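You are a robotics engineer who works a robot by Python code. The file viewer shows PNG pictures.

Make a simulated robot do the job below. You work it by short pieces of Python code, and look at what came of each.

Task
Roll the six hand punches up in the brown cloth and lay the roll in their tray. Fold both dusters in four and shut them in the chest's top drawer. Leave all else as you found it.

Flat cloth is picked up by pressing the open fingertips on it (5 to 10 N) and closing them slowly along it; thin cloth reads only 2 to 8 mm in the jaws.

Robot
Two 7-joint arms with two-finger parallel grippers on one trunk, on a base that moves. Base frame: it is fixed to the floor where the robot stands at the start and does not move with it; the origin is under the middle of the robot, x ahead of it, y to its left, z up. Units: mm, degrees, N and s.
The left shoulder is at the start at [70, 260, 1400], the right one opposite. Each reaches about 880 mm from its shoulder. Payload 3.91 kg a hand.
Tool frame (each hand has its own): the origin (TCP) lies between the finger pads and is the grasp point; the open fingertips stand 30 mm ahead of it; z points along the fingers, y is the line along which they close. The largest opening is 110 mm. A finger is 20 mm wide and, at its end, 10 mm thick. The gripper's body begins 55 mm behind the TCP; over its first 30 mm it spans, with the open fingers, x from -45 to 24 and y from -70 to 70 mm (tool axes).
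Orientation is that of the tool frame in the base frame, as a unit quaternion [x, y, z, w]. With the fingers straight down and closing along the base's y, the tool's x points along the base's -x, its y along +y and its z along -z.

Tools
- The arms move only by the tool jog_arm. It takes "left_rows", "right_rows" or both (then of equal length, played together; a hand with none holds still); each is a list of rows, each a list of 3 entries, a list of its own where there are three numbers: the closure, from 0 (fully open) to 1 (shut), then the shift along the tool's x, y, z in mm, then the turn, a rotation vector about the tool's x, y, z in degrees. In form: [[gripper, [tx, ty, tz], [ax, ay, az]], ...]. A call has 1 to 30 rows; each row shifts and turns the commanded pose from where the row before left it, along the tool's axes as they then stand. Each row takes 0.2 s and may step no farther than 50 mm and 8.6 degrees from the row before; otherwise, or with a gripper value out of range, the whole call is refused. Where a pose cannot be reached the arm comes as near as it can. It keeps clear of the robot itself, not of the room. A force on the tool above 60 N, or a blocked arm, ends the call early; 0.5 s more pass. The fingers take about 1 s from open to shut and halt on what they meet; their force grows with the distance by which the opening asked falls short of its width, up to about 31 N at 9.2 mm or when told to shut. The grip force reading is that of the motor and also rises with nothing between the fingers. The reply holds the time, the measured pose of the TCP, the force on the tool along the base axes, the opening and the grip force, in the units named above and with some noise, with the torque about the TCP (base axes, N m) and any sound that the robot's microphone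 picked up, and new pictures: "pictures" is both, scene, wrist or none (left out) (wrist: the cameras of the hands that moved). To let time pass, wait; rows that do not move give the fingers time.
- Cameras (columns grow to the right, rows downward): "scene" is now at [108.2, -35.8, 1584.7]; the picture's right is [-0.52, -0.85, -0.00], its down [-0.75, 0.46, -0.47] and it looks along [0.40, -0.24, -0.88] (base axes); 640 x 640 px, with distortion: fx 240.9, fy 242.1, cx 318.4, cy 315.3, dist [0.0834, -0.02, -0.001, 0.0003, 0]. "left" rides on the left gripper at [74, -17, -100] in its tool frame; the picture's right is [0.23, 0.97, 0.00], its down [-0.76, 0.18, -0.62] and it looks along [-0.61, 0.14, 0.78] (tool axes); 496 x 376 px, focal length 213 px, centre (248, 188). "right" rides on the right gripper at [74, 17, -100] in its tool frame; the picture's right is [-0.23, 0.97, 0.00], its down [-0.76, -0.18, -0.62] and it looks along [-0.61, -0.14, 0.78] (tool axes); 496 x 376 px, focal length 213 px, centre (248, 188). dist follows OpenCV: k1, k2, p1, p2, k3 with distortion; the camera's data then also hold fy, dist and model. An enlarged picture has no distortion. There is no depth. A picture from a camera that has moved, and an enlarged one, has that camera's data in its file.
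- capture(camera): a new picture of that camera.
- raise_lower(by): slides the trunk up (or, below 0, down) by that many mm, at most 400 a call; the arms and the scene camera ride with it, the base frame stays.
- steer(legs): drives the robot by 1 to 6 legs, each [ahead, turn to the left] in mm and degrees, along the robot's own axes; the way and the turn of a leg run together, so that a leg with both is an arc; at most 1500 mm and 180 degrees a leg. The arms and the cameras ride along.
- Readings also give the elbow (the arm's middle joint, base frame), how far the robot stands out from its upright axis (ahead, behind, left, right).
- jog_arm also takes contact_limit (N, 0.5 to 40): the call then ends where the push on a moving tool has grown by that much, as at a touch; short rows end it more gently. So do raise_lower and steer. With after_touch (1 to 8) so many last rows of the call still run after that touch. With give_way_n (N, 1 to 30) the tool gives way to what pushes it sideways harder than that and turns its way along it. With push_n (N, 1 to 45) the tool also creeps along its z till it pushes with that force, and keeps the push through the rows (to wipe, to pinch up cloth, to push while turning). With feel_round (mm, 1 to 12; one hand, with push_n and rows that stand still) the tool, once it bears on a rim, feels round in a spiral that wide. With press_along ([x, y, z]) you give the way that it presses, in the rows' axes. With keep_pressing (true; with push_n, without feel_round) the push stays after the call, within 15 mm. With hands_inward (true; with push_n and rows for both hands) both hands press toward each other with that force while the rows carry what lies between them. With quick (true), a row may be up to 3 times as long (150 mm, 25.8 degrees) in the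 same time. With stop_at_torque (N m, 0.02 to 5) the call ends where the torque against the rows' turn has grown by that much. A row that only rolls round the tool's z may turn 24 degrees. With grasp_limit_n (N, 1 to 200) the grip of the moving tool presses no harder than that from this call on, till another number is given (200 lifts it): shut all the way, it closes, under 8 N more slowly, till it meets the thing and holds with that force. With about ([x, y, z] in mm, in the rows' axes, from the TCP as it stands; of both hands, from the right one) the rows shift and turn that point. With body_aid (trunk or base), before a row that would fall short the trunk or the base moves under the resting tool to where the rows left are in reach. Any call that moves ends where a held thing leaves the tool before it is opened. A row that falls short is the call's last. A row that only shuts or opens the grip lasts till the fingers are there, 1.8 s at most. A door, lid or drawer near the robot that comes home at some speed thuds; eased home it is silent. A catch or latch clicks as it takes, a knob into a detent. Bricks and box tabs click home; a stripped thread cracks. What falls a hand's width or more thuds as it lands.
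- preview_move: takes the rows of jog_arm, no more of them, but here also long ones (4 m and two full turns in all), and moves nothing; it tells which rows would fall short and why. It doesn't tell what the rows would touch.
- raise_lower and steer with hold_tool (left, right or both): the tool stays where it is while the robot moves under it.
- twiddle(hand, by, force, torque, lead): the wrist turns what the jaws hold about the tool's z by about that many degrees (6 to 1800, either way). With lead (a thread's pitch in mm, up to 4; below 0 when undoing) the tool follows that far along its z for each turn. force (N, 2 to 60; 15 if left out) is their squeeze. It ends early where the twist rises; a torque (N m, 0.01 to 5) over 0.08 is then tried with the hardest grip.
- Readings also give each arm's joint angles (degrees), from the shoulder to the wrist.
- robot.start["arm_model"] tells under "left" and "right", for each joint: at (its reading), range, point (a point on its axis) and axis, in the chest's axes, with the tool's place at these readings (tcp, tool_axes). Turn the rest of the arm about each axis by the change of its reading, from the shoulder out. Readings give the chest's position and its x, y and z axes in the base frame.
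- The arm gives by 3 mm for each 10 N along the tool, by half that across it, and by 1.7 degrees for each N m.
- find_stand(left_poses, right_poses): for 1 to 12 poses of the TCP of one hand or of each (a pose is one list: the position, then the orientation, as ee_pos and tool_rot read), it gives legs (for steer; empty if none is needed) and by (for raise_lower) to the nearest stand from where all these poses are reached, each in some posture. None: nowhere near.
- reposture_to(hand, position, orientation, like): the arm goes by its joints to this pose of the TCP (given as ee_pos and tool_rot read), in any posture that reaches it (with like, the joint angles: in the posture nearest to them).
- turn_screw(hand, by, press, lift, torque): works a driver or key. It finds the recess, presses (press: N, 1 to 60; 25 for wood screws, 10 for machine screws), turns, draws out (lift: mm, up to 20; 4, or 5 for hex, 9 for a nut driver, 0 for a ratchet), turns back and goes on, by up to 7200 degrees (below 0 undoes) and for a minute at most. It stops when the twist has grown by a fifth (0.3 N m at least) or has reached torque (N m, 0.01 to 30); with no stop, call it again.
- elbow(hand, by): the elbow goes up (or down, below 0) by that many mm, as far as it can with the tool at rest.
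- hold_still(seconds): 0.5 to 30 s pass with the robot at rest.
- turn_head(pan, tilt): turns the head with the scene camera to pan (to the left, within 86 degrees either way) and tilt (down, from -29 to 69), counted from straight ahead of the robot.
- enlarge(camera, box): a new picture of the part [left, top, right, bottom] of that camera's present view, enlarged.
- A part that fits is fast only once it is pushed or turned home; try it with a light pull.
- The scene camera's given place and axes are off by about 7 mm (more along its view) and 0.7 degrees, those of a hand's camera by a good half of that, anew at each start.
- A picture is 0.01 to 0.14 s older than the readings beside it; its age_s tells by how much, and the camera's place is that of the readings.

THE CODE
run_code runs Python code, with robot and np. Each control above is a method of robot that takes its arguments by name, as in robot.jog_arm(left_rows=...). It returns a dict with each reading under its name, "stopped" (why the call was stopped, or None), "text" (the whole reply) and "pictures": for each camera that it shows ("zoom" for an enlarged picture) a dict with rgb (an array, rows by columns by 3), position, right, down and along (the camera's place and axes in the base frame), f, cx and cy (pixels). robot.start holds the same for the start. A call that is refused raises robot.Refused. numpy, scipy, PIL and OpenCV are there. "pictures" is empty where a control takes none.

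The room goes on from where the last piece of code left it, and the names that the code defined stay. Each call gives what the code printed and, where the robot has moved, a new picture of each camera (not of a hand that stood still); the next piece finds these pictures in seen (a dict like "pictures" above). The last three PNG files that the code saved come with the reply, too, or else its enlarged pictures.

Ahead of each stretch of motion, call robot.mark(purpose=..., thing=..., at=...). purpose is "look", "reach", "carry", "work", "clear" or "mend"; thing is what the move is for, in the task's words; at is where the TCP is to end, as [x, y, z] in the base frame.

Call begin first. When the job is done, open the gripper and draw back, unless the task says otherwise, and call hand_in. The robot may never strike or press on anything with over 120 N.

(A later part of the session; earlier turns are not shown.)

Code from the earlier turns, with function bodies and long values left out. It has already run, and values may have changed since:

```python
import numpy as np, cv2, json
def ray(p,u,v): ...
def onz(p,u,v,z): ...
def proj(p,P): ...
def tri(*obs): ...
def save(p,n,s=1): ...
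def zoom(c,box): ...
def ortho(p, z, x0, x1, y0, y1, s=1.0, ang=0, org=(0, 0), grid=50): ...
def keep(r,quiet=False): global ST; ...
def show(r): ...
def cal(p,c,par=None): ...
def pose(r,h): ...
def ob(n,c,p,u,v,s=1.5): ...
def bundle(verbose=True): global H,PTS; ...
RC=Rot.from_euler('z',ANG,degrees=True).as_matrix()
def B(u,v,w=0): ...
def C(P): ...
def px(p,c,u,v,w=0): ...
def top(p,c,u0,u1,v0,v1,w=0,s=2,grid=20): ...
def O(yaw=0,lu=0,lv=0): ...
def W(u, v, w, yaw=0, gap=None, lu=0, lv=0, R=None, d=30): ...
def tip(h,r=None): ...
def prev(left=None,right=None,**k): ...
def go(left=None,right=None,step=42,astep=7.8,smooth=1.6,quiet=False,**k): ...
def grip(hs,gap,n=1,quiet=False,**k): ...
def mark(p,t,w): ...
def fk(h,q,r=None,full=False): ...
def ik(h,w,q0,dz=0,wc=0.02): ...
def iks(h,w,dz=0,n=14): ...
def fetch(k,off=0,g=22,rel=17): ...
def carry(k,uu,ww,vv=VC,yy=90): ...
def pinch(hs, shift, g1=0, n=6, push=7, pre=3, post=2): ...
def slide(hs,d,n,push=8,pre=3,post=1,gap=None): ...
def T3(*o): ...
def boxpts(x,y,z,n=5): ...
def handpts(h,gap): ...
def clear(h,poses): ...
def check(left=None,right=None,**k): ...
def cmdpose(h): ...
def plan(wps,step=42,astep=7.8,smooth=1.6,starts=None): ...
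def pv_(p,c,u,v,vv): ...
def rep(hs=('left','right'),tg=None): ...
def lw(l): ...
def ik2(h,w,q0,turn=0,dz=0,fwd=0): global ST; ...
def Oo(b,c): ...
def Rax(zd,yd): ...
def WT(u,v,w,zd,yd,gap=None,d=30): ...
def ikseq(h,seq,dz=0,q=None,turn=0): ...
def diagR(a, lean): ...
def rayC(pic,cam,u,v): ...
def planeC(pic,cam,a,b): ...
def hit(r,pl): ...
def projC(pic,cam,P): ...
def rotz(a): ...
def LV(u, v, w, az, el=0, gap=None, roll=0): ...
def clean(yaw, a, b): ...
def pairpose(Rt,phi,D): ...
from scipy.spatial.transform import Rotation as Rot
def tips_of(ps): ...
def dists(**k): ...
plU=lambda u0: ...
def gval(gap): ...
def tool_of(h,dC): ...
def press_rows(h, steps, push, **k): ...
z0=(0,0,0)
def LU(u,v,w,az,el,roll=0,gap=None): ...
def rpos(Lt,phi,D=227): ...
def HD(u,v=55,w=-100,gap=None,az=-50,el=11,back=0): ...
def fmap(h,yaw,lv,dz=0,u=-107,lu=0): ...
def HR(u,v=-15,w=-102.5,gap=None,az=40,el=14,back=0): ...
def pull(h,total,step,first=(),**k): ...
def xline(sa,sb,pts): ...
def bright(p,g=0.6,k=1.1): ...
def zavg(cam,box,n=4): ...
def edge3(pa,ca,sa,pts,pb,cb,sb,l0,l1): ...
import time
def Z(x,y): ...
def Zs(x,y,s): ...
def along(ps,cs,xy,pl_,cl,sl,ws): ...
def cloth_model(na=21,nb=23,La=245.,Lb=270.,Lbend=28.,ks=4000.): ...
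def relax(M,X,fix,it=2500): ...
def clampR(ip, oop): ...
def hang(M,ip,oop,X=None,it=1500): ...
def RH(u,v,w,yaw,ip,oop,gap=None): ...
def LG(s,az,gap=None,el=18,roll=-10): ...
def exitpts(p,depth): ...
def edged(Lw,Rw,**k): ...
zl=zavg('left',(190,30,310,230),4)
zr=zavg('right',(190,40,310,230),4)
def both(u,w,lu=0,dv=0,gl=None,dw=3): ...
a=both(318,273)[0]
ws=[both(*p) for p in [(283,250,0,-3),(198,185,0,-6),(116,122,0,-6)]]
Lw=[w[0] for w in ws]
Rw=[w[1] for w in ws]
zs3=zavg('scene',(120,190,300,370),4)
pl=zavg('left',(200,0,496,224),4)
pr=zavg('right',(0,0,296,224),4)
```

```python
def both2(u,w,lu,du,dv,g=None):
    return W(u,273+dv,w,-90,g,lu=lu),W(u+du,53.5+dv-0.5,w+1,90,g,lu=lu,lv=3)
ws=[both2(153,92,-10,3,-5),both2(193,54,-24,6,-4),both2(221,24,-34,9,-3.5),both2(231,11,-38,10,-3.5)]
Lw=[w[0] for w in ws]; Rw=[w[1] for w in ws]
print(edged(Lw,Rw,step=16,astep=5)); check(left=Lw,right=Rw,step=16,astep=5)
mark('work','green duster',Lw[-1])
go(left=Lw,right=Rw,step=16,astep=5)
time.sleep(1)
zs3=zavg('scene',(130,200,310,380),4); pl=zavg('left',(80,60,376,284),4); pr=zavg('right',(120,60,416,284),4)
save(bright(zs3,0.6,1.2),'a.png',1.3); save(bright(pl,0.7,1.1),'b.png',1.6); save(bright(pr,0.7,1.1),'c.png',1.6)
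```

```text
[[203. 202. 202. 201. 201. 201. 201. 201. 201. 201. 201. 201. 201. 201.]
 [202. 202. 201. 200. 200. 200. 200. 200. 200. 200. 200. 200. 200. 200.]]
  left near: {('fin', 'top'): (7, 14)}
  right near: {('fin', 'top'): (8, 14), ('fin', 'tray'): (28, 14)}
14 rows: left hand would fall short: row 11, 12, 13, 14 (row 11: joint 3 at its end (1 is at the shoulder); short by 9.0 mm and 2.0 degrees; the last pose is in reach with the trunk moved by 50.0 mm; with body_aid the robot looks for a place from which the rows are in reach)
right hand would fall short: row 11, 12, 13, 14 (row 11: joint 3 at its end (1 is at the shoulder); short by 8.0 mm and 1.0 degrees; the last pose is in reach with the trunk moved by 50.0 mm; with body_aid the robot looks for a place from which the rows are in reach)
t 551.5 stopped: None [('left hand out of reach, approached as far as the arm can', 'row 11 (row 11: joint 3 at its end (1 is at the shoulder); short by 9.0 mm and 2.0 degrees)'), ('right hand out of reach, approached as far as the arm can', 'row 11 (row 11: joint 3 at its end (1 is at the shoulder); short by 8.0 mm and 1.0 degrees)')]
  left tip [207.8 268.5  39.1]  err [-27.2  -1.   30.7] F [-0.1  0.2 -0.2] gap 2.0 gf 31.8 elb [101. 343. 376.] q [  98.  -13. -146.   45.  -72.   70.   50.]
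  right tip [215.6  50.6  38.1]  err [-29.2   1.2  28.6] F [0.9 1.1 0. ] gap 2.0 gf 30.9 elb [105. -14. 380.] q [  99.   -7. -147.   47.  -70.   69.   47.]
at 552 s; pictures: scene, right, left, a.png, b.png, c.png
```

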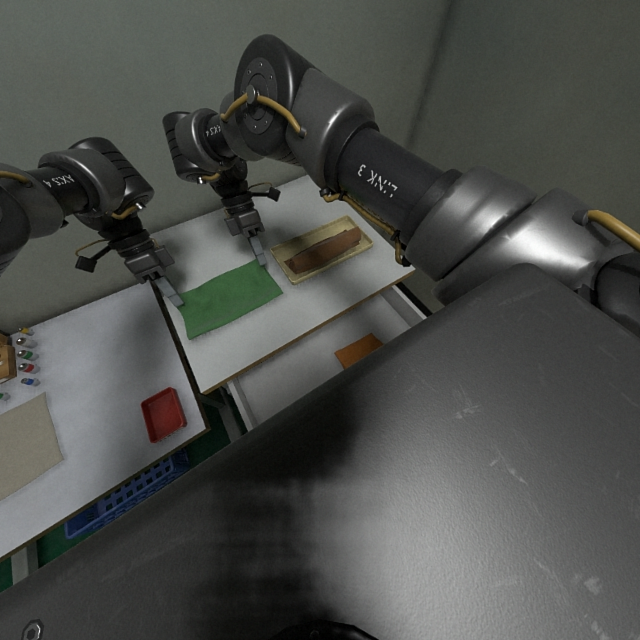

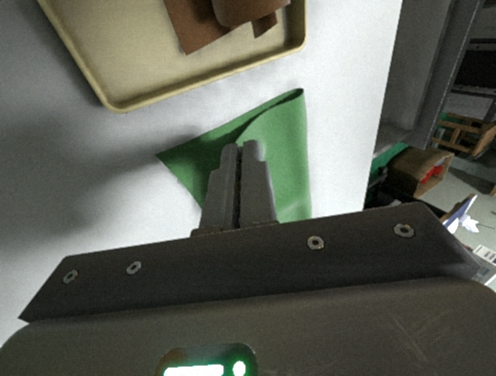

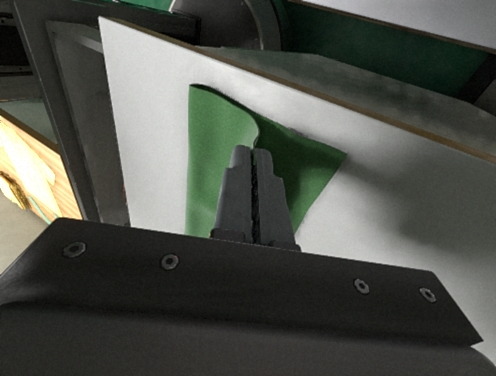

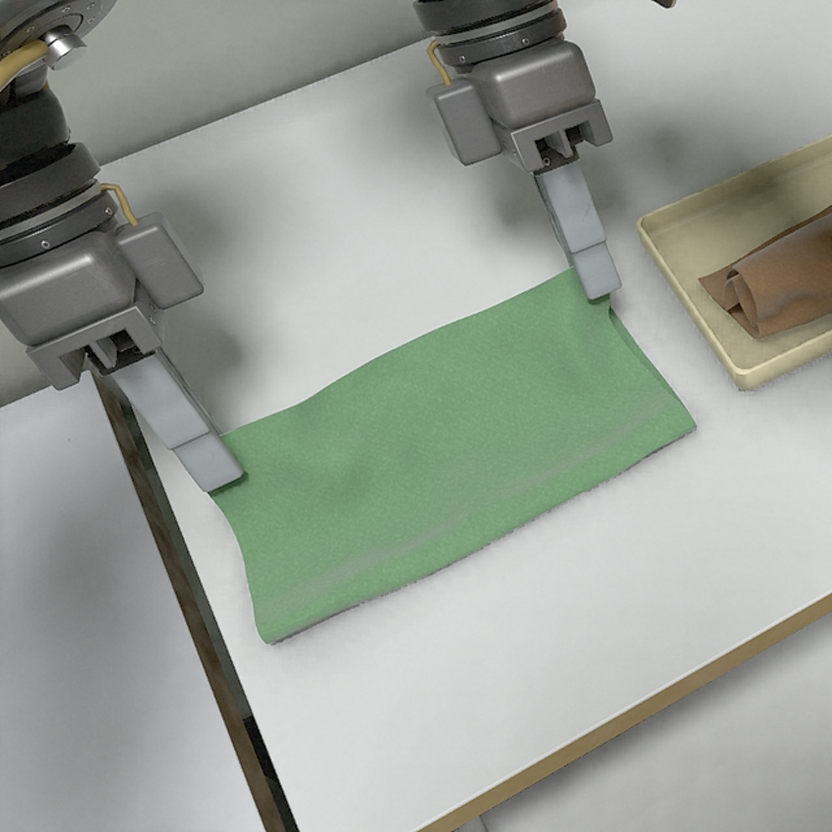

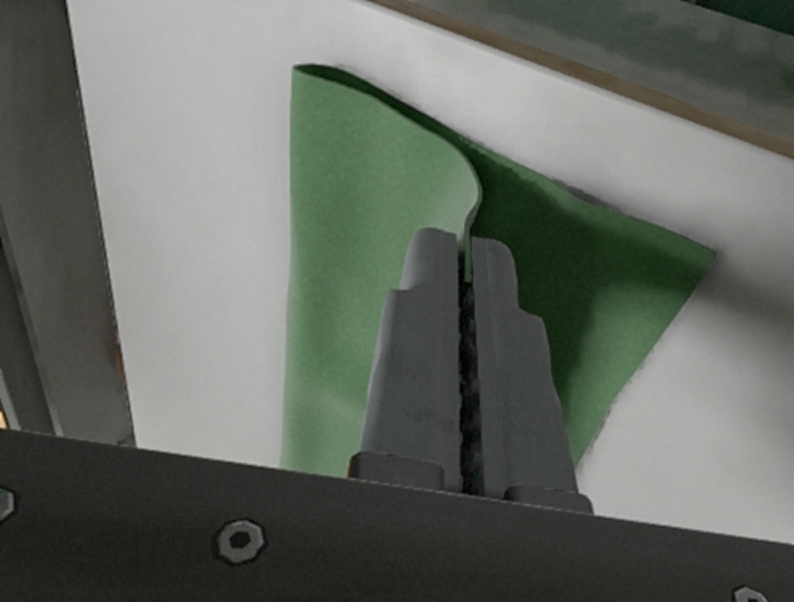

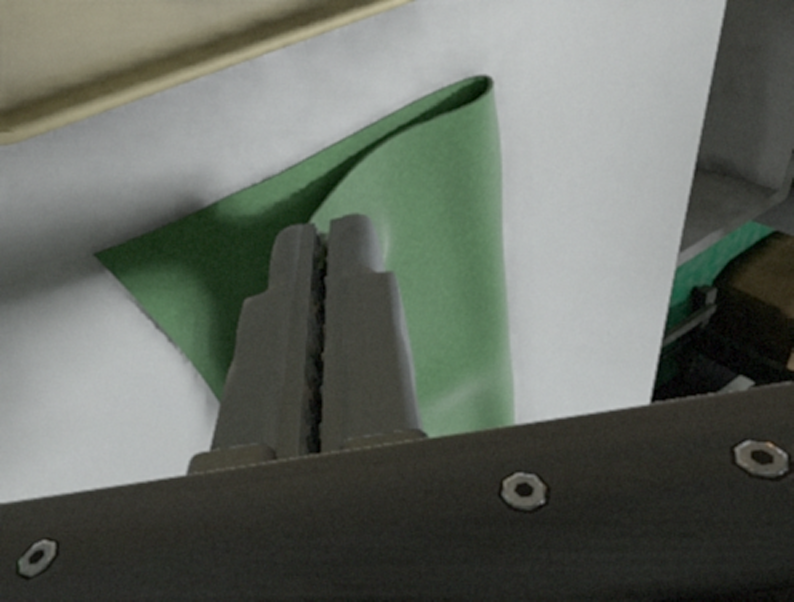

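```python
rep()
for h in ('left','right'):
    P,R=pose(ST,h); print(h,(RC.T@R)[:,2].round(3),np.degrees(np.arcsin((RC.T@R)[0,2])).round(1), 'cmd tip',C(cmdpose(h)[0]+30*cmdpose(h)[1][:,2]).round(1))
print('LL',px(pl,'left',*Zs(714,255,1.6),0).round(1),'LR',px(pr,'right',*Zs(94,254,1.6),0).round(1))
print('fold L',px(pl,'left',*Zs(293,67,1.6),4).round(1),'fold R',px(pr,'right',*Zs(493,80,1.6),4).round(1))
for lu in (-22,-25,-28,-31):
    ws=[both2(222,24,lu,9,-3.5),both2(231,11,lu,10,-3.5)]
    print(lu); prev([w[0] for w in ws],[w[1] for w in ws],step=10,astep=4)
```

```text
t 551.5 stopped: None [('left hand out of reach, approached as far as the arm can', 'row 11 (row 11: joint 3 at its end (1 is at the shoulder); short by 9.0 mm and 2.0 degrees)'), ('right hand out of reach, approached as far as the arm can', 'row 11 (row 11: joint 3 at its end (1 is at the shoulder); short by 8.0 mm and 1.0 degrees)')]
  left tip [207.8 268.5  39.1]  F [-0.1  0.2 -0.2] gap 2.0 gf 31.8 elb [101. 343. 376.] q [  98.  -13. -146.   45.  -72.   70.   50.]
  right tip [215.6  50.6  38.1]  F [0.9 1.1 0. ] gap 2.0 gf 30.9 elb [105. -14. 380.] q [  99.   -7. -147.   47.  -70.   69.   47.]
left [-0.5 -0.  -0.9] -28.9 cmd tip [207.8 268.5  39.1]
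right [-0.5  0.1 -0.9] -29.4 cmd tip [215.6  50.6  38.1]
LL [262.6 282.9   0. ] LR [268.  40.   0.]
fold L [124.4 286.1   4. ] fold R [134.6  41.3   4. ]
-22
6 rows: every row is in reach
-25
6 rows: left hand would fall short: row 6 (row 6: joint 3 at its end (1 is at the shoulder); short by 4.0 mm and 0.0 degrees; the last pose is in reach with the trunk moved by 50.0 mm; with body_aid the robot looks for a place from which the rows are in reach)
-28
6 rows: left hand would fall short: row 2, 3, 4, 5 (row 2: joint 3 at its end (1 is at the shoulder); short by 8.0 mm and 0.0 degrees; the last pose is in reach with the trunk moved by 50.0 mm; with body_aid the robot looks for a place from which the rows are in reach)
right hand would fall short: row 3, 4, 5 (row 3: joint 3 at its end (1 is at the shoulder); short by 10.0 mm and 0.0 degrees; the last pose is in reach with the trunk moved by 50.0 mm; with body_aid the robot looks for a place from which the rows are in reach)
-31
6 rows: left hand would fall short: row 2, 3, 4, 5 (row 2: joint 3 at its end (1 is at the shoulder); short by 9.0 mm and 1.0 degrees; the last pose is in reach with the trunk moved by 50.0 mm; with body_aid the robot looks for a place from which the rows are in reach)
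right hand would fall short: row 2, 3, 4, 5 (row 2: joint 3 at its end (1 is at the shoulder); short by 7.0 mm and 1.0 degrees; the last pose is in reach with the trunk moved by 50.0 mm; with body_aid the robot looks for a place from which the rows are in reach)
at 552 s; pictures: scene
```

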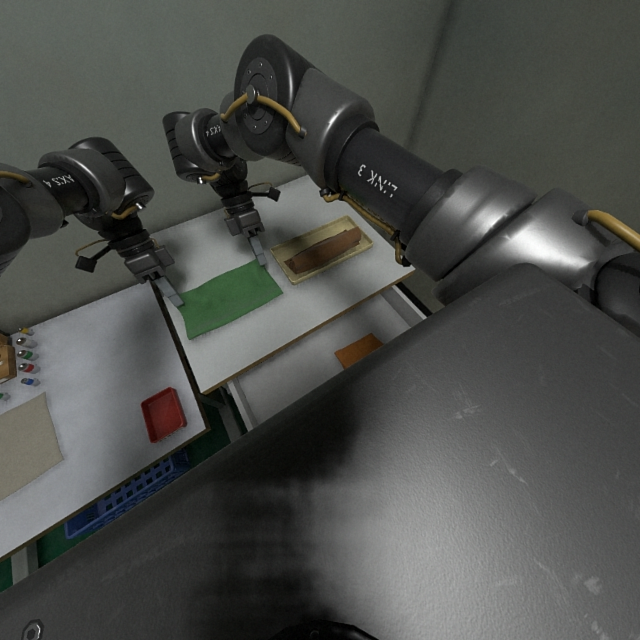

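```python
ws=[both2(222,24,-23,9,-3.5),both2(232,11,-22,10,-3.5)]
Lw=[w[0] for w in ws]; Rw=[w[1] for w in ws]
print(edged(Lw,Rw,step=10,astep=4))
wd=[both2(240,34,-19,10,-3.5,14),both2(250,70,-12,8,-3.5,14),both2(245,120,-3,5,-3.5,20)]
check(left=Lw+[w[0] for w in wd],right=Rw+[w[1] for w in wd],step=10,astep=4)
```

```text
[[199. 200. 201. 201. 201. 201.]
 [198. 199. 200. 200. 200. 200.]]
  left near: {('fin', 'top'): (14, 4)}
  right near: {('fin', 'top'): (14, 4), ('fin', 'tray'): (29, 4)}
17 rows: every row is in reach
at 552 s; pictures: scene
```

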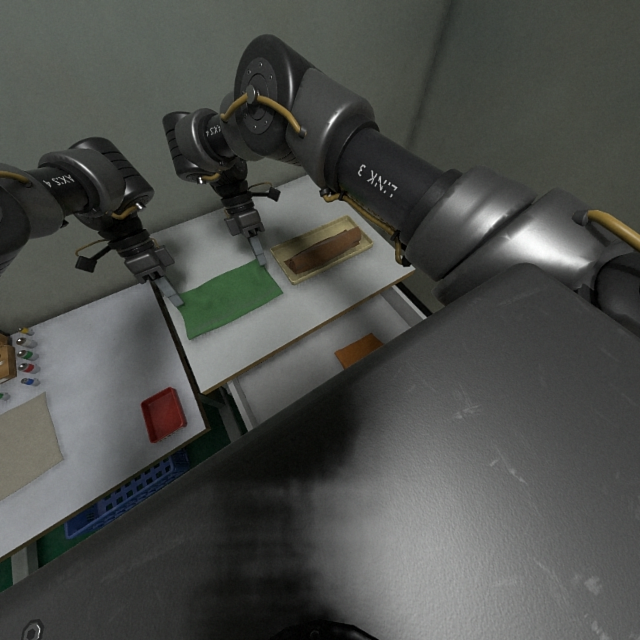

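```python
mark('work','green duster',Lw[-1])
go(left=Lw,right=Rw,step=10,astep=4)
pl=zavg('left',(140,60,376,240),4); pr=zavg('right',(120,60,356,240),4)
save(bright(pl,0.6,1.1),'b.png',1.6); save(bright(pr,0.6,1.1),'c.png',1.6)
```

```text
t 553.4 stopped: None []
  left tip [231.6 269.7  10. ]  err [-0.3  0.2 -1. ] F [-0.2  0.7 -0.3] gap 2.0 gf 30.9 elb [104. 356. 365.] q [  96.  -11. -141.   45.  -68.   58.   55.]
  right tip [241.8  49.5  11.8]  err [-0.1  0.1 -0.2] F [0.4 0.5 0. ] gap 2.0 gf 31.3 elb [108. -27. 366.] q [  96.   -4. -140.   46.  -69.   57.   49.]
at 553 s; pictures: scene, right, left, b.png, c.png
```

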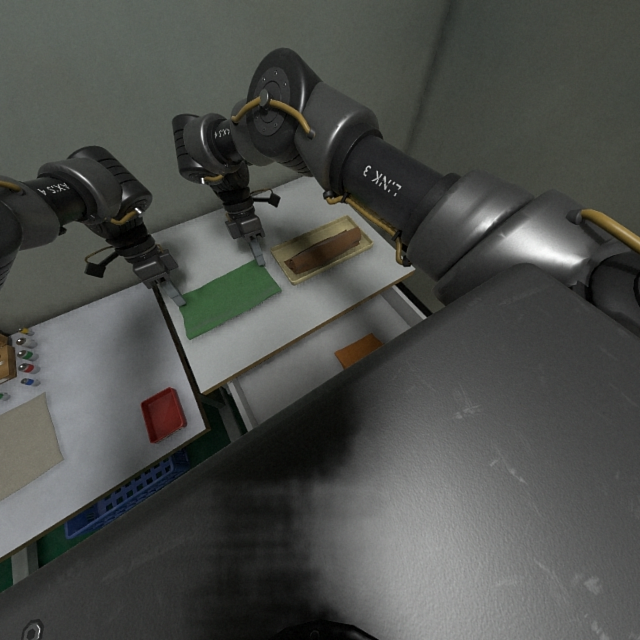

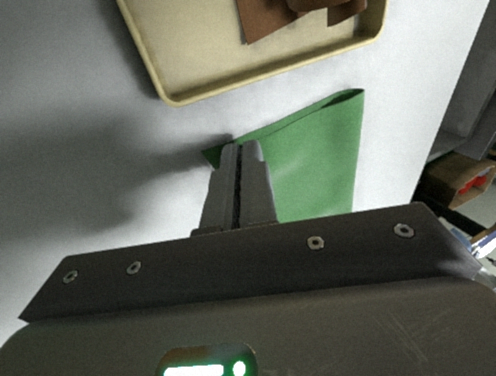

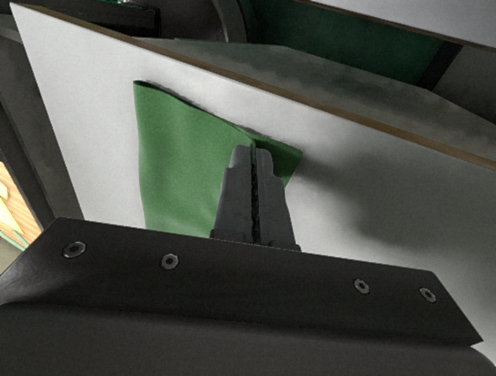

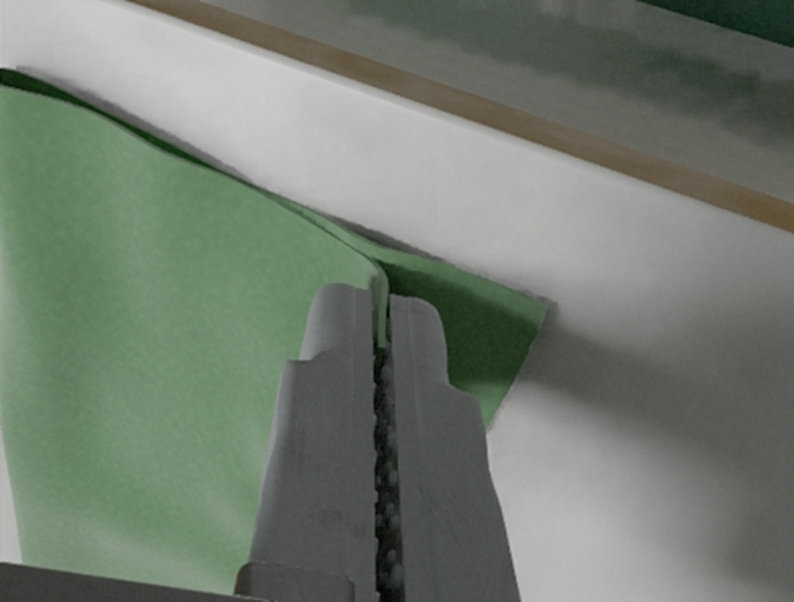

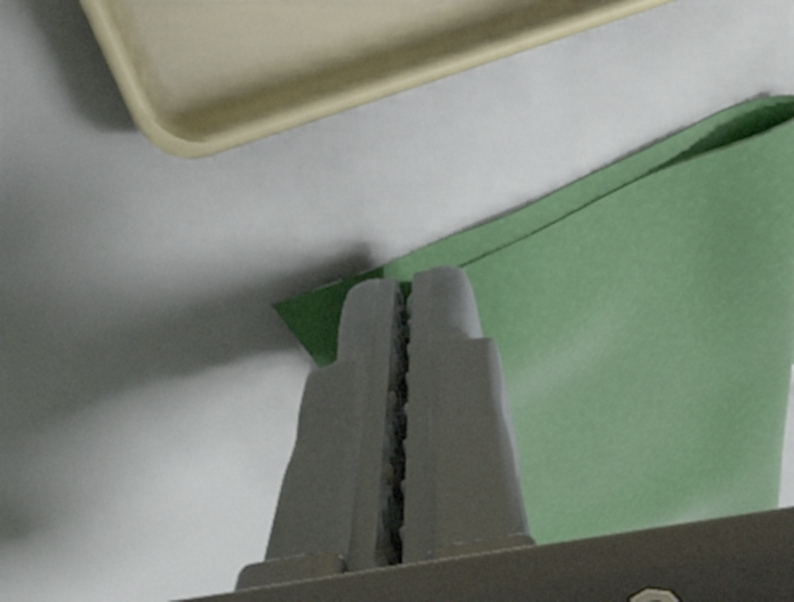

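```python
print('LL',px(pl,'left',*Zs(546,306,1.6),0).round(1),'LR',px(pr,'right',*Zs(272,305,1.6),0).round(1))
mark('clear','green duster',wd[-1][0])
grip(['left','right'],14,quiet=True)
go(left=[w[0] for w in wd],right=[w[1] for w in wd],step=16,astep=4)
time.sleep(0.5)
zs3=zavg('scene',(150,220,310,360),4); pl=zavg('left',(100,30,396,254),4); pr=zavg('right',(100,30,396,254),4)
save(bright(zs3,0.6,1.2),'a.png',1.3); save(bright(pl,0.6,1.1),'b.png',1.6); save(bright(pr,0.6,1.1),'c.png',1.6)
```

```text
LL [262. 284.   0.] LR [268.2  40.9   0. ]
t 556.5 stopped: None []
  left tip [245.4 269.5 119.8]  err [ 0.4 -0.1 -0.2] F [-0.3  0.3 -0.2] gap 19.9 gf 0.1 elb [ 97. 444. 468.] q [ 110.    4. -117.   76.  -71.   29.   72.]
  right tip [249.7  49.6 121. ]  err [-0.4 -0.1 -0. ] F [ 0.3 -0.  -0.2] gap 21.1 gf 0.1 elb [  88. -130.  464.] q [ 110.   13. -116.   79.  -70.   27.   66.]
at 557 s; pictures: scene, right, left, a.png, b.png, c.png
```

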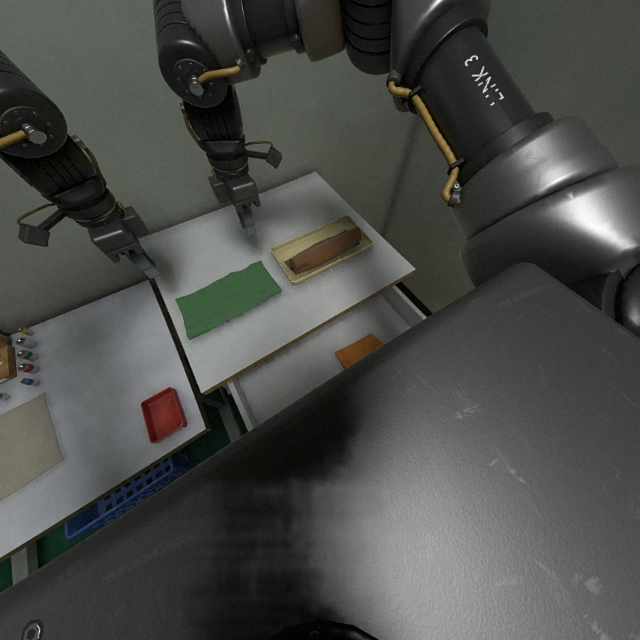

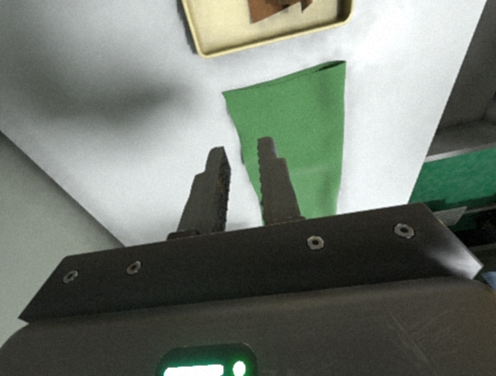

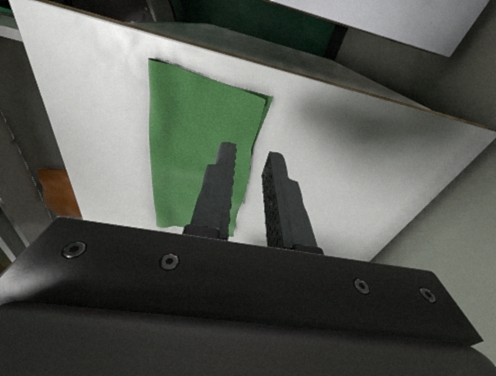

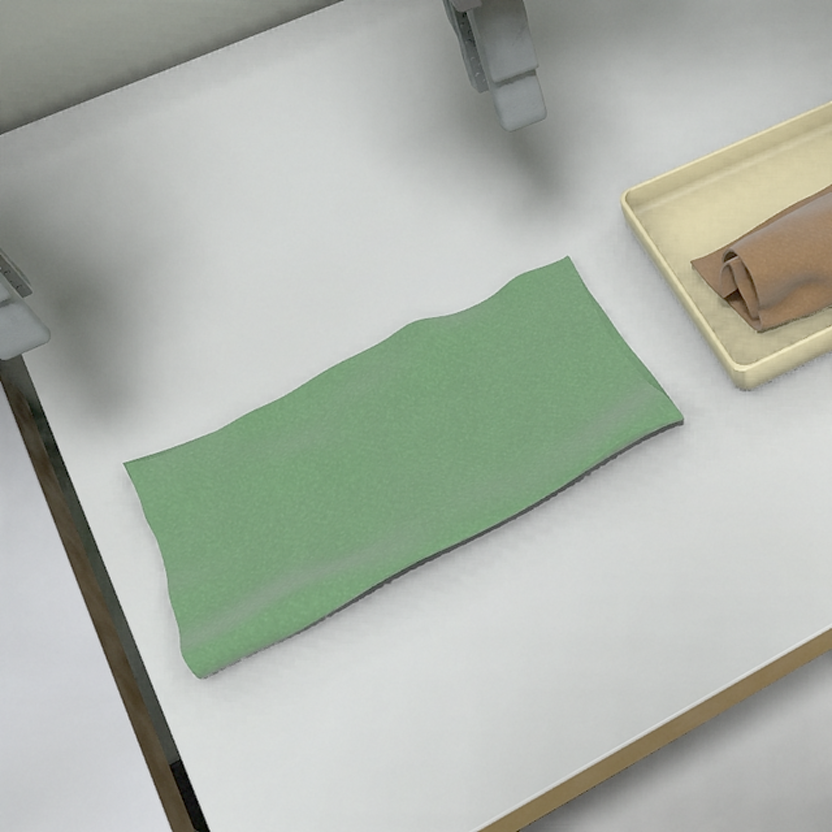

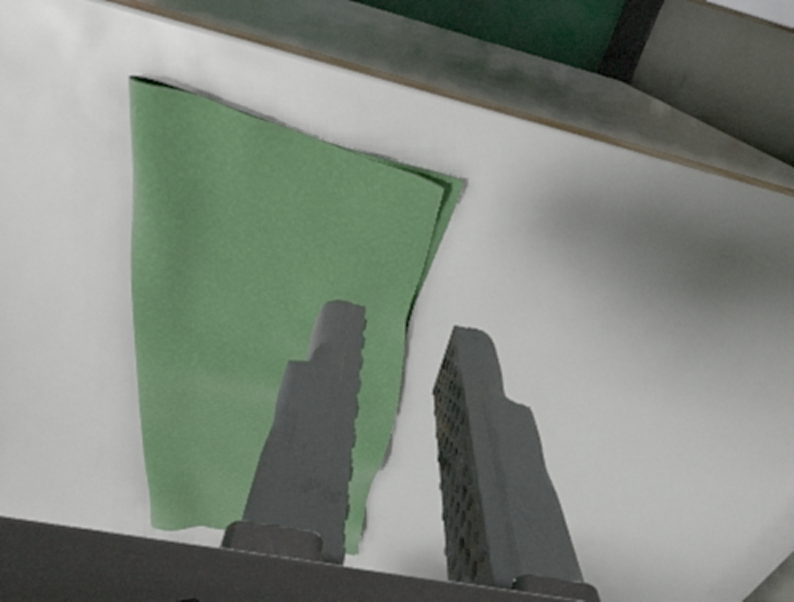

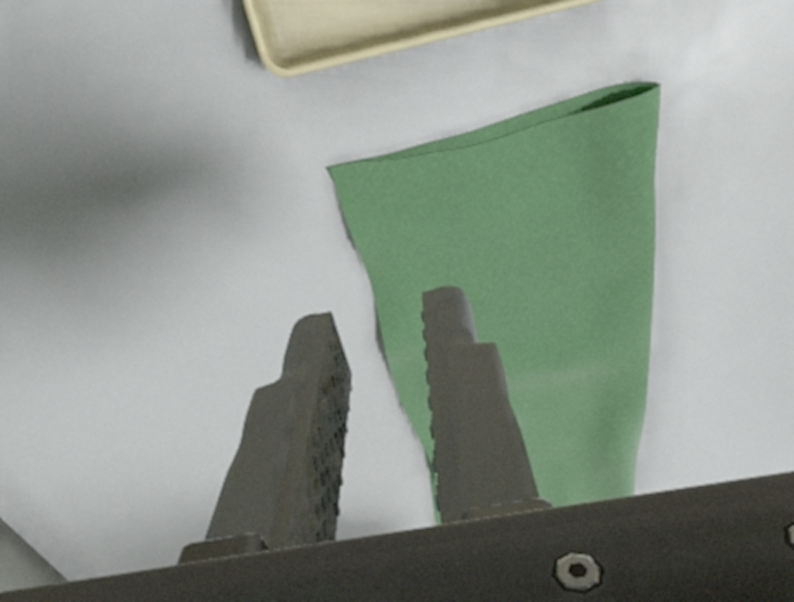

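```python
print('NW lower',px(pl,'left',*Zs(463,180,1.6),0).round(1),'NW top',px(pl,'left',*Zs(444,188,1.6),4).round(1),'SW',px(pl,'left',*Zs(130,77,1.6),4).round(1))
print('NE',px(pr,'right',*Zs(328,168,1.6),1).round(1),'SE',px(pr,'right',*Zs(659,85,1.6),4).round(1))
for nm,p,w in (('NW',(123,463),0),('SW',(200,679),3),('NE',(569,256),2),('SE',(683,422),3),('N mid',(340,365),2),('N mid2',(300,388),2),('S mid',(455,548),4),('S mid2',(420,567),4),('W mid',(166,570),1),('E mid',(622,340),1)): print(nm,px(zs3,'scene',*Zs(*p,1.3),w).round(1))
print('tube L',[px(pl,'left',*Zs(*p,1.6),5).round() for p in ((133,200),(133,300),(140,400))],'tube R',[px(pr,'right',*Zs(*p,1.6),5).round() for p in ((655,200),(652,300),(645,400))])
print('free L',[px(pl,'left',*Zs(*p,1.6),1).round() for p in ((405,335),(398,410))],'free R',[px(pr,'right',*Zs(*p,1.6),1).round() for p in ((372,285),(384,350),(403,405))])
```

```text
NW lower [262.3 283.5   0. ] NW top [255.3 279.6   4. ] SW [131.6 288.6   4. ]
NE [266.7  41.7   1. ] SE [135.9  42.9   4. ]
NW [265.6 284.1   0. ]
SW [131.2 288.8   3. ]
NE [263.5  42.3   2. ]
SE [135.5  42.2   3. ]
N mid [262.  172.3   2. ]
N mid2 [259.4 194.6   2. ]
S mid [130.4 166.    4. ]
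S mid2 [129.9 183.8   4. ]
W mid [195.  284.8   1. ]
E mid [198.7  44.    1. ]
tube L [array([131., 243.,   5.]), array([129., 196.,   5.]), array([130., 137.,   5.])] tube R [array([135.,  87.,   5.]), array([133., 137.,   5.]), array([133., 202.,   5.])]
free L [array([257., 209.,   1.]), array([264., 165.,   1.])] free R [array([263.,  96.,   1.]), array([266., 133.,   1.]), array([265., 171.,   1.])]
at 557 s; pictures: none, as the robot has not moved
```

```python
import io,contextlib
def okgo(left=None,right=None,run=True,**k):
    pk={a:b for a,b in k.items() if a in ('step','astep','smooth')}
    s=io.StringIO()
    with contextlib.redirect_stdout(s): check(left=left,right=right,**pk)
    print(s.getvalue())
    if 'short' in s.getvalue() or 'every row is in reach' not in s.getvalue(): print('NOT RUN'); return None
    if run: return go(left=left,right=right,**k)
Lw=[W(228,235,112,-125,gap=50),W(205,175,70,-170,gap=78),W(202,163.5,35,-181.5,gap=78),W(202,163.5,8,-181.5,gap=78)]
Rw=[W(200,-10,150,90,gap=40,lv=6),W(100,-90,160,90,gap=60,lv=12,lu=-8),W(0,-125,150,90,gap=70,lv=15,lu=-18),W(-60,-130,135,90,gap=70,lv=18,lu=-25)]
okgo(Lw,Rw,run=False,step=30)
```

```text
left near: {('fin', 'top'): (11, 18)}
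  right near: {}
18 rows: every row is in reach
at 557 s; pictures: scene
```

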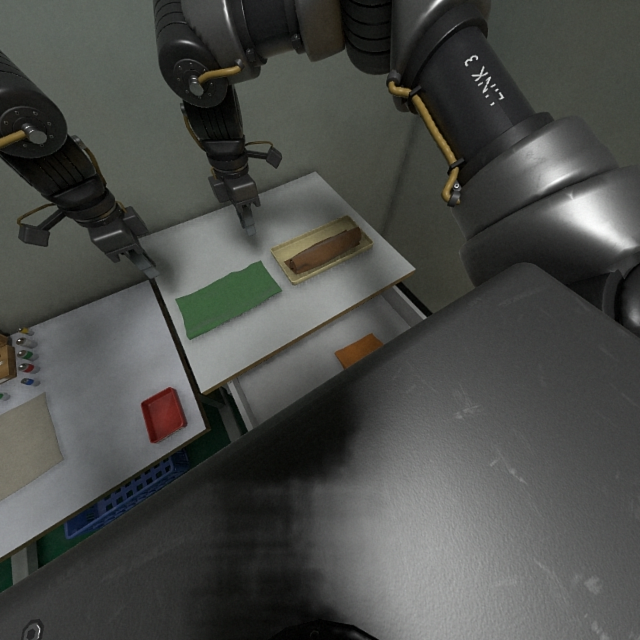

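```python
mark('reach','green duster',W(202,163.5,-2,-181.5))
go(left=Lw,right=Rw,step=30)
pl=robot.capture(camera='left')['pictures']['left']; save(bright(pl,0.6,1.1),'b.png',1.8)
```

```text
t 560.8 stopped: None []
  left tip [201.2 163.3   8. ]  err [-0.7 -0.3 -0. ] F [-0.8  0.3 -0.4] gap 78.8 gf 0.0 elb [100. 356. 408.] q [ 102.  -10. -124.   76.  -58.   19.   -3.]
  right tip [ -59.8 -131.2  134.6]  err [ 0.2 -1.2 -0.4] F [ 1.1  0.9 -0.7] gap 69.4 gf 0.1 elb [-106. -407.  425.] q [ 118.   66. -115.  136.  -73.   38.   76.]
at 561 s; pictures: scene, right, left, b.png
```

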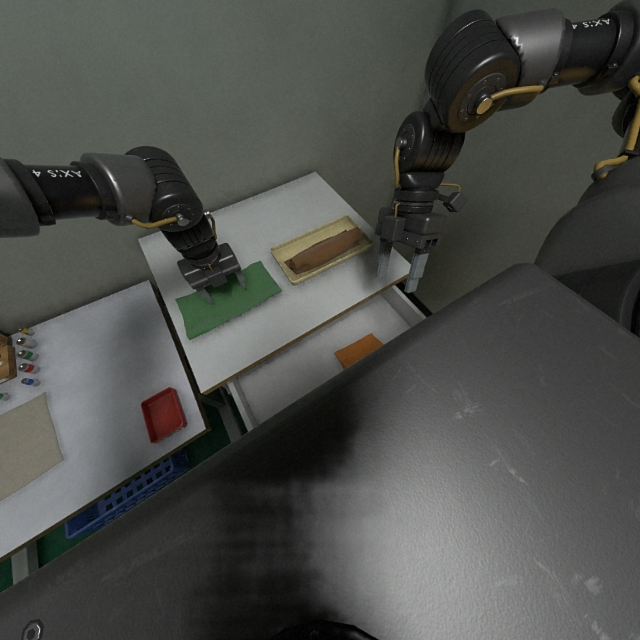

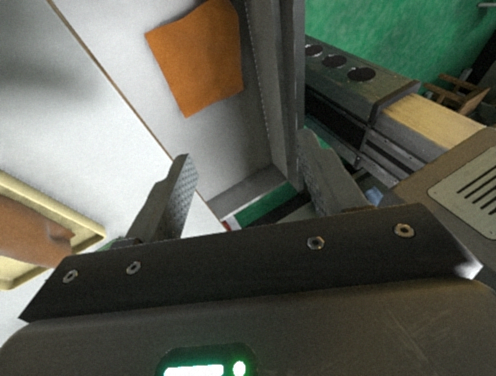

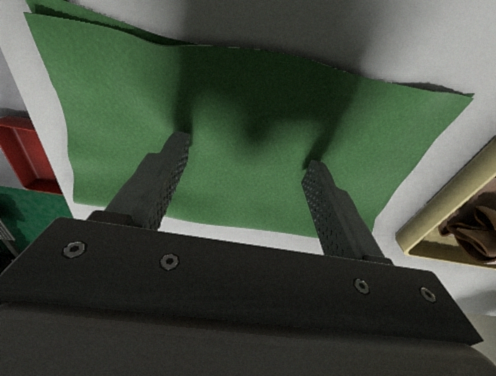

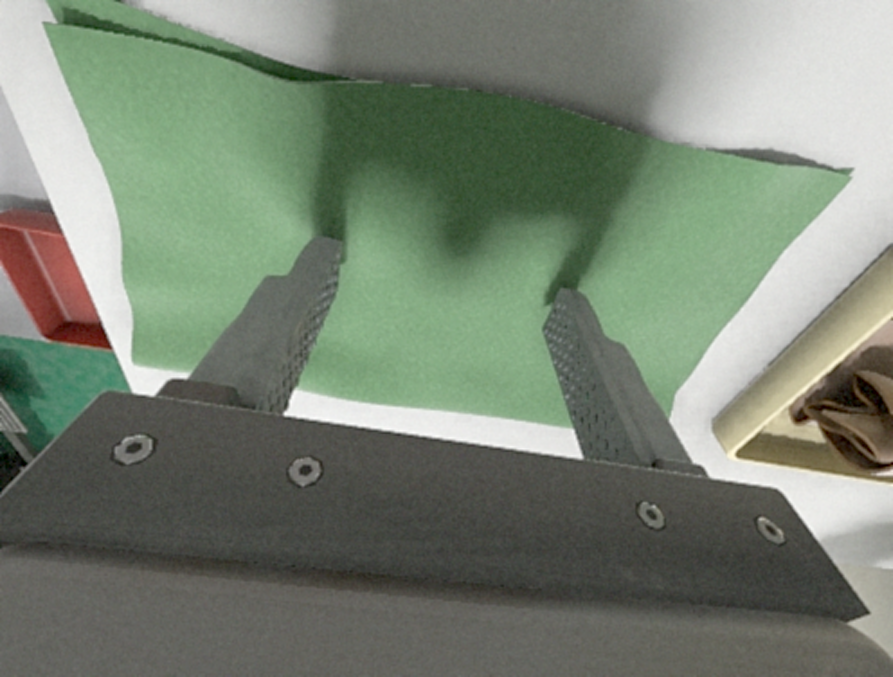

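```python
for nm,p,w in (('N',(450,87),1),('N2',(340,81),1),('N3',(560,108),1),('S',(430,408),4),('W',(121,230),1),('W2',(90,135),1),('E',(760,285),1),('E2',(700,365),1),('NE',(850,172),1)): print(nm,px(pl,'left',*Zs(*p,1.8),w).round(1))
```

```text
N [261.7 177.2   1. ]
N2 [256.7 208.2   1. ]
N3 [263.3 144.3   1. ]
S [128.6 159.    4. ]
W [195.7 283.5   1. ]
W2 [226.9 283.2   1. ]
E [222.8  44.7   1. ]
E2 [180.1  42.1   1. ]
NE [265.6  45.7   1. ]
at 561 s; pictures: none, as the robot has not moved
```

```python
mark('work','green duster',W(201.5,163.5,-3,-181.5))
go(left=[W(201.5,163.5,-3,-181.5,gap=78)],step=6,quiet=True)
press_rows('left',[(78,z0)]*3+[(g,z0) for g in (68,58,48,38,28,18,9,0)]+[(0,z0)]*2,10)
pl=robot.capture(camera='left')['pictures']['left']; save(bright(pl,0.6,1.1),'b.png',1.8)
zs3=zavg('scene',(160,240,300,360),3); save(bright(zs3,0.6,1.2),'a.png',1.2)
```

```text
t 570.5 stopped: None []
  left tip [201.4 163.6  -2.8]  F [-0.6  1.9 12. ] gap 4.7 gf 7.7 elb [101. 354. 400.] q [ 100.  -10. -124.   75.  -57.   18.   -4.]
at 571 s; pictures: scene, left, b.png, a.png
```

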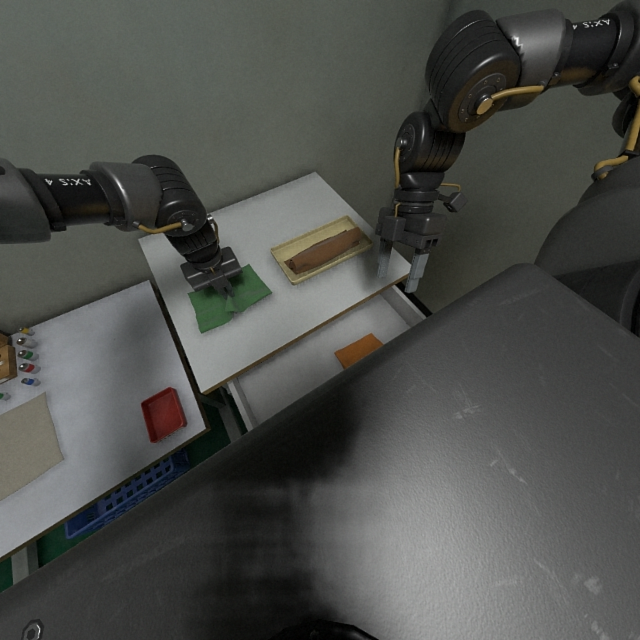

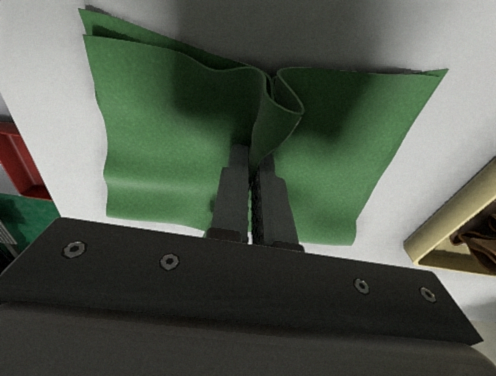

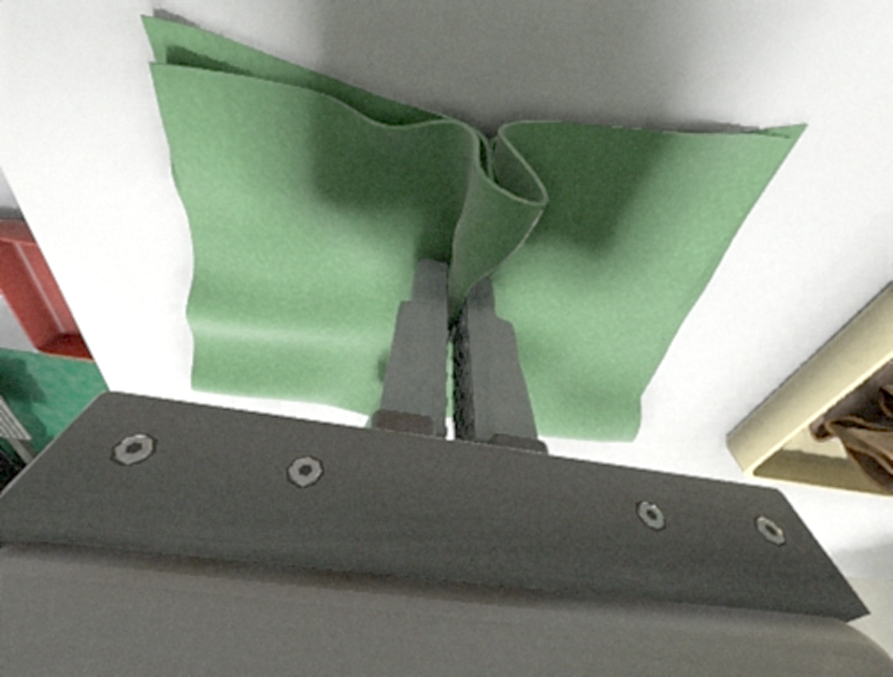

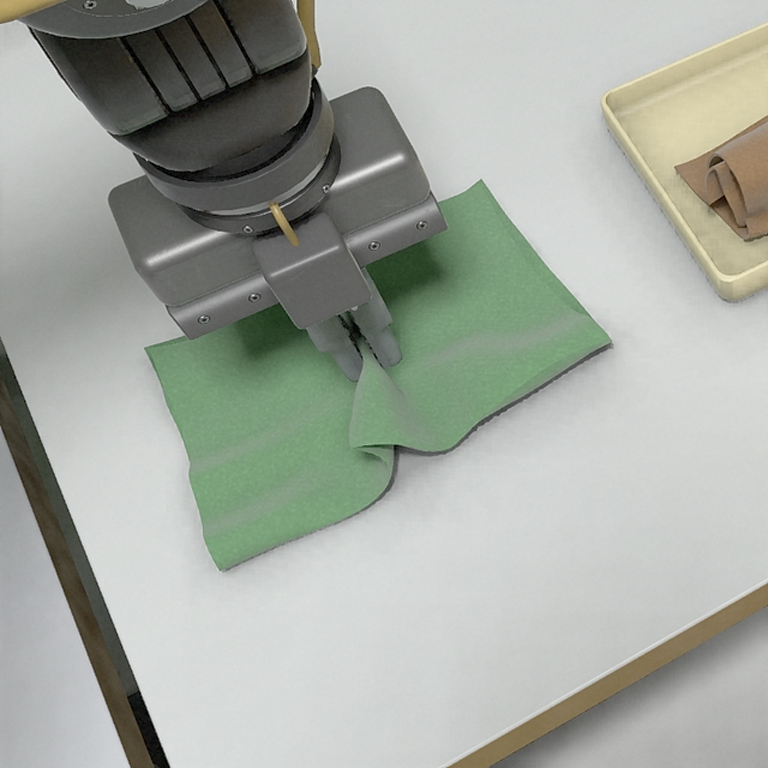

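```python
r=grip(['left'],0,n=2)
print(r['text'][:900])
zl=zavg('left',(200,40,340,240),5); save(bright(zl,0.55,1.2),'b.png',1.8)
```

```text
t 571.0 stopped: None []
  left tip [201.3 163.6  -2.8]  F [-0.3  1.9 11.5] gap 4.7 gf 8.3 elb [101. 354. 400.] q [ 100.  -10. -124.   75.  -57.   18.   -4.]
time_s: 571.0
left_ee_pos: [657.6, -140.2, 927.2]
left_tool_rot: [0.994, -0.111, 0.001, -0.001]
left_contact_force: [0.1, 1.9, 11.5]
left_mean force: [0.09, 1.77, 11.6]
left_ft_torque: [-0.11, -0.06, 0.01]
left_finger_gap: 4.7
left_finger_force: 8.3
left_joint angles: [100.3, -9.8, -124.1, 75.2, -57.3, 18.5, -4.1]
left_elbow: [595.0, 66.0, 1300.0]
right_ee_pos: [355.3, -392.5, 1061.1]
right_tool_rot: [-0.589, 0.764, 0.261, -0.019]
right_contact_force: [1.2, 0.8, -0.7]
right_mean force: [1.13, 0.57, -0.48]
right_ft_torque: [-0.04, 0.17, 0.09]
right_finger_gap: 69.4
right_finger_force: 0.1
right_joint angles: [118.4, 65.7, -115.1, 136.2, -72.8, 37.7, 76.0]
right_elbow: [250.0, -644.0, 1325.0]
left joints allow a turn about the tool's z of: [180.0, -190.0]
trunk travel left (down, up): [-760.0, 180.0]
robot x, y, heading: [133.7, -13.7, -10.9]
stands out: [640.0, 280.0, 330.0, 660.0]
chest
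at 571 s; pictures: scene, b.png
```

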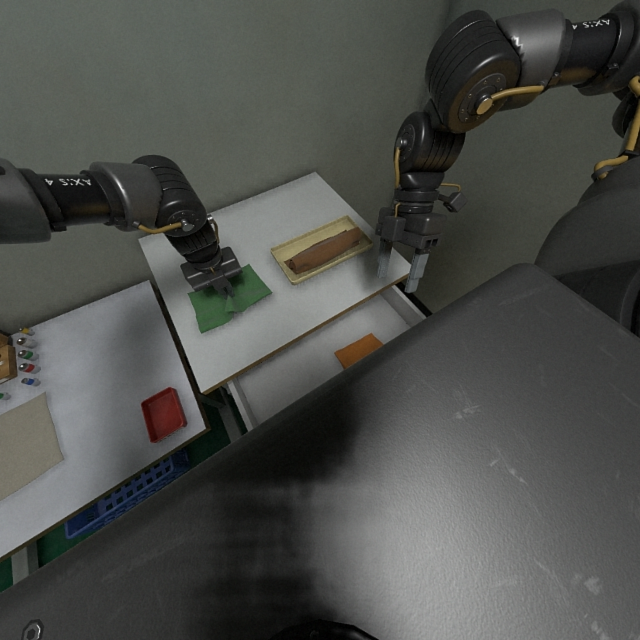

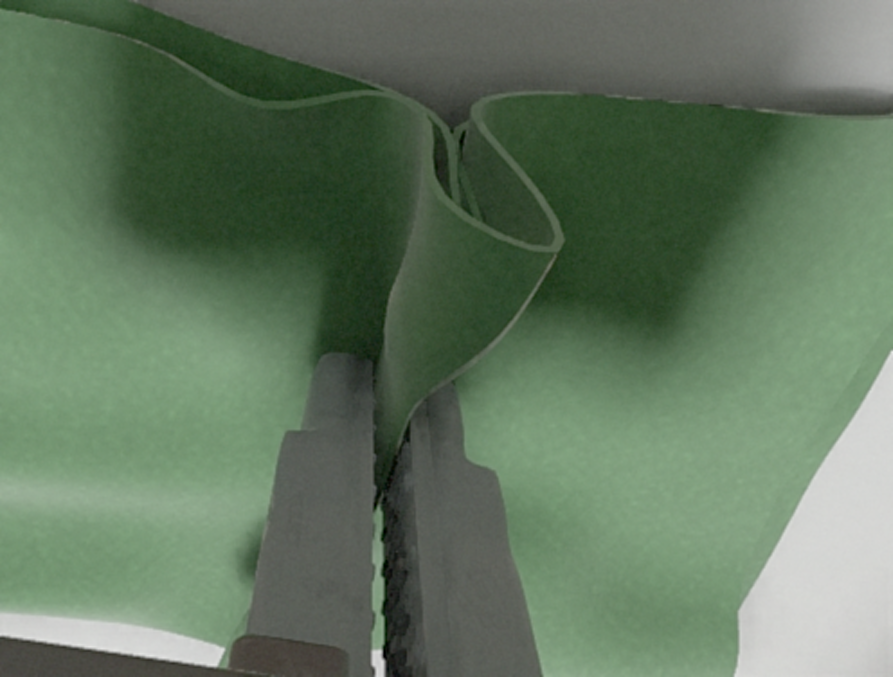

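```python
Lw=[W(201.5,163.5,40,-181.5,gap=0),W(198,163.5,85,-181),W(185,163,125,-180)]
mark('carry','green duster',Lw[-1])
okgo(Lw,step=14)
time.sleep(1.5)
zs3=zavg('scene',(150,210,290,350),4); zl=zavg('left',(150,20,370,240),5); pr=robot.capture(camera='right')['pictures']['right']
save(bright(zs3,0.6,1.2),'a.png',1.2); save(bright(zl,0.55,1.2),'b.png',1.8); save(bright(pr,0.7,1.1),'c.png',1.5)
```

```text
left near: {('fin', 'top'): (0, 1), ('fin', 'body'): (29, 1)}
12 rows: every row is in reach

t 574.0 stopped: None []
  left tip [185.6 163.4 124.4]  err [ 0.7  0.6 -0.6] F [-0.1  0.1  0.1] gap 3.9 gf 5.1 elb [ 84. 379. 487.] q [ 113.   -6. -114.   84.  -65.   26.    1.]
at 575 s; pictures: scene, left, a.png, b.png, c.png
```

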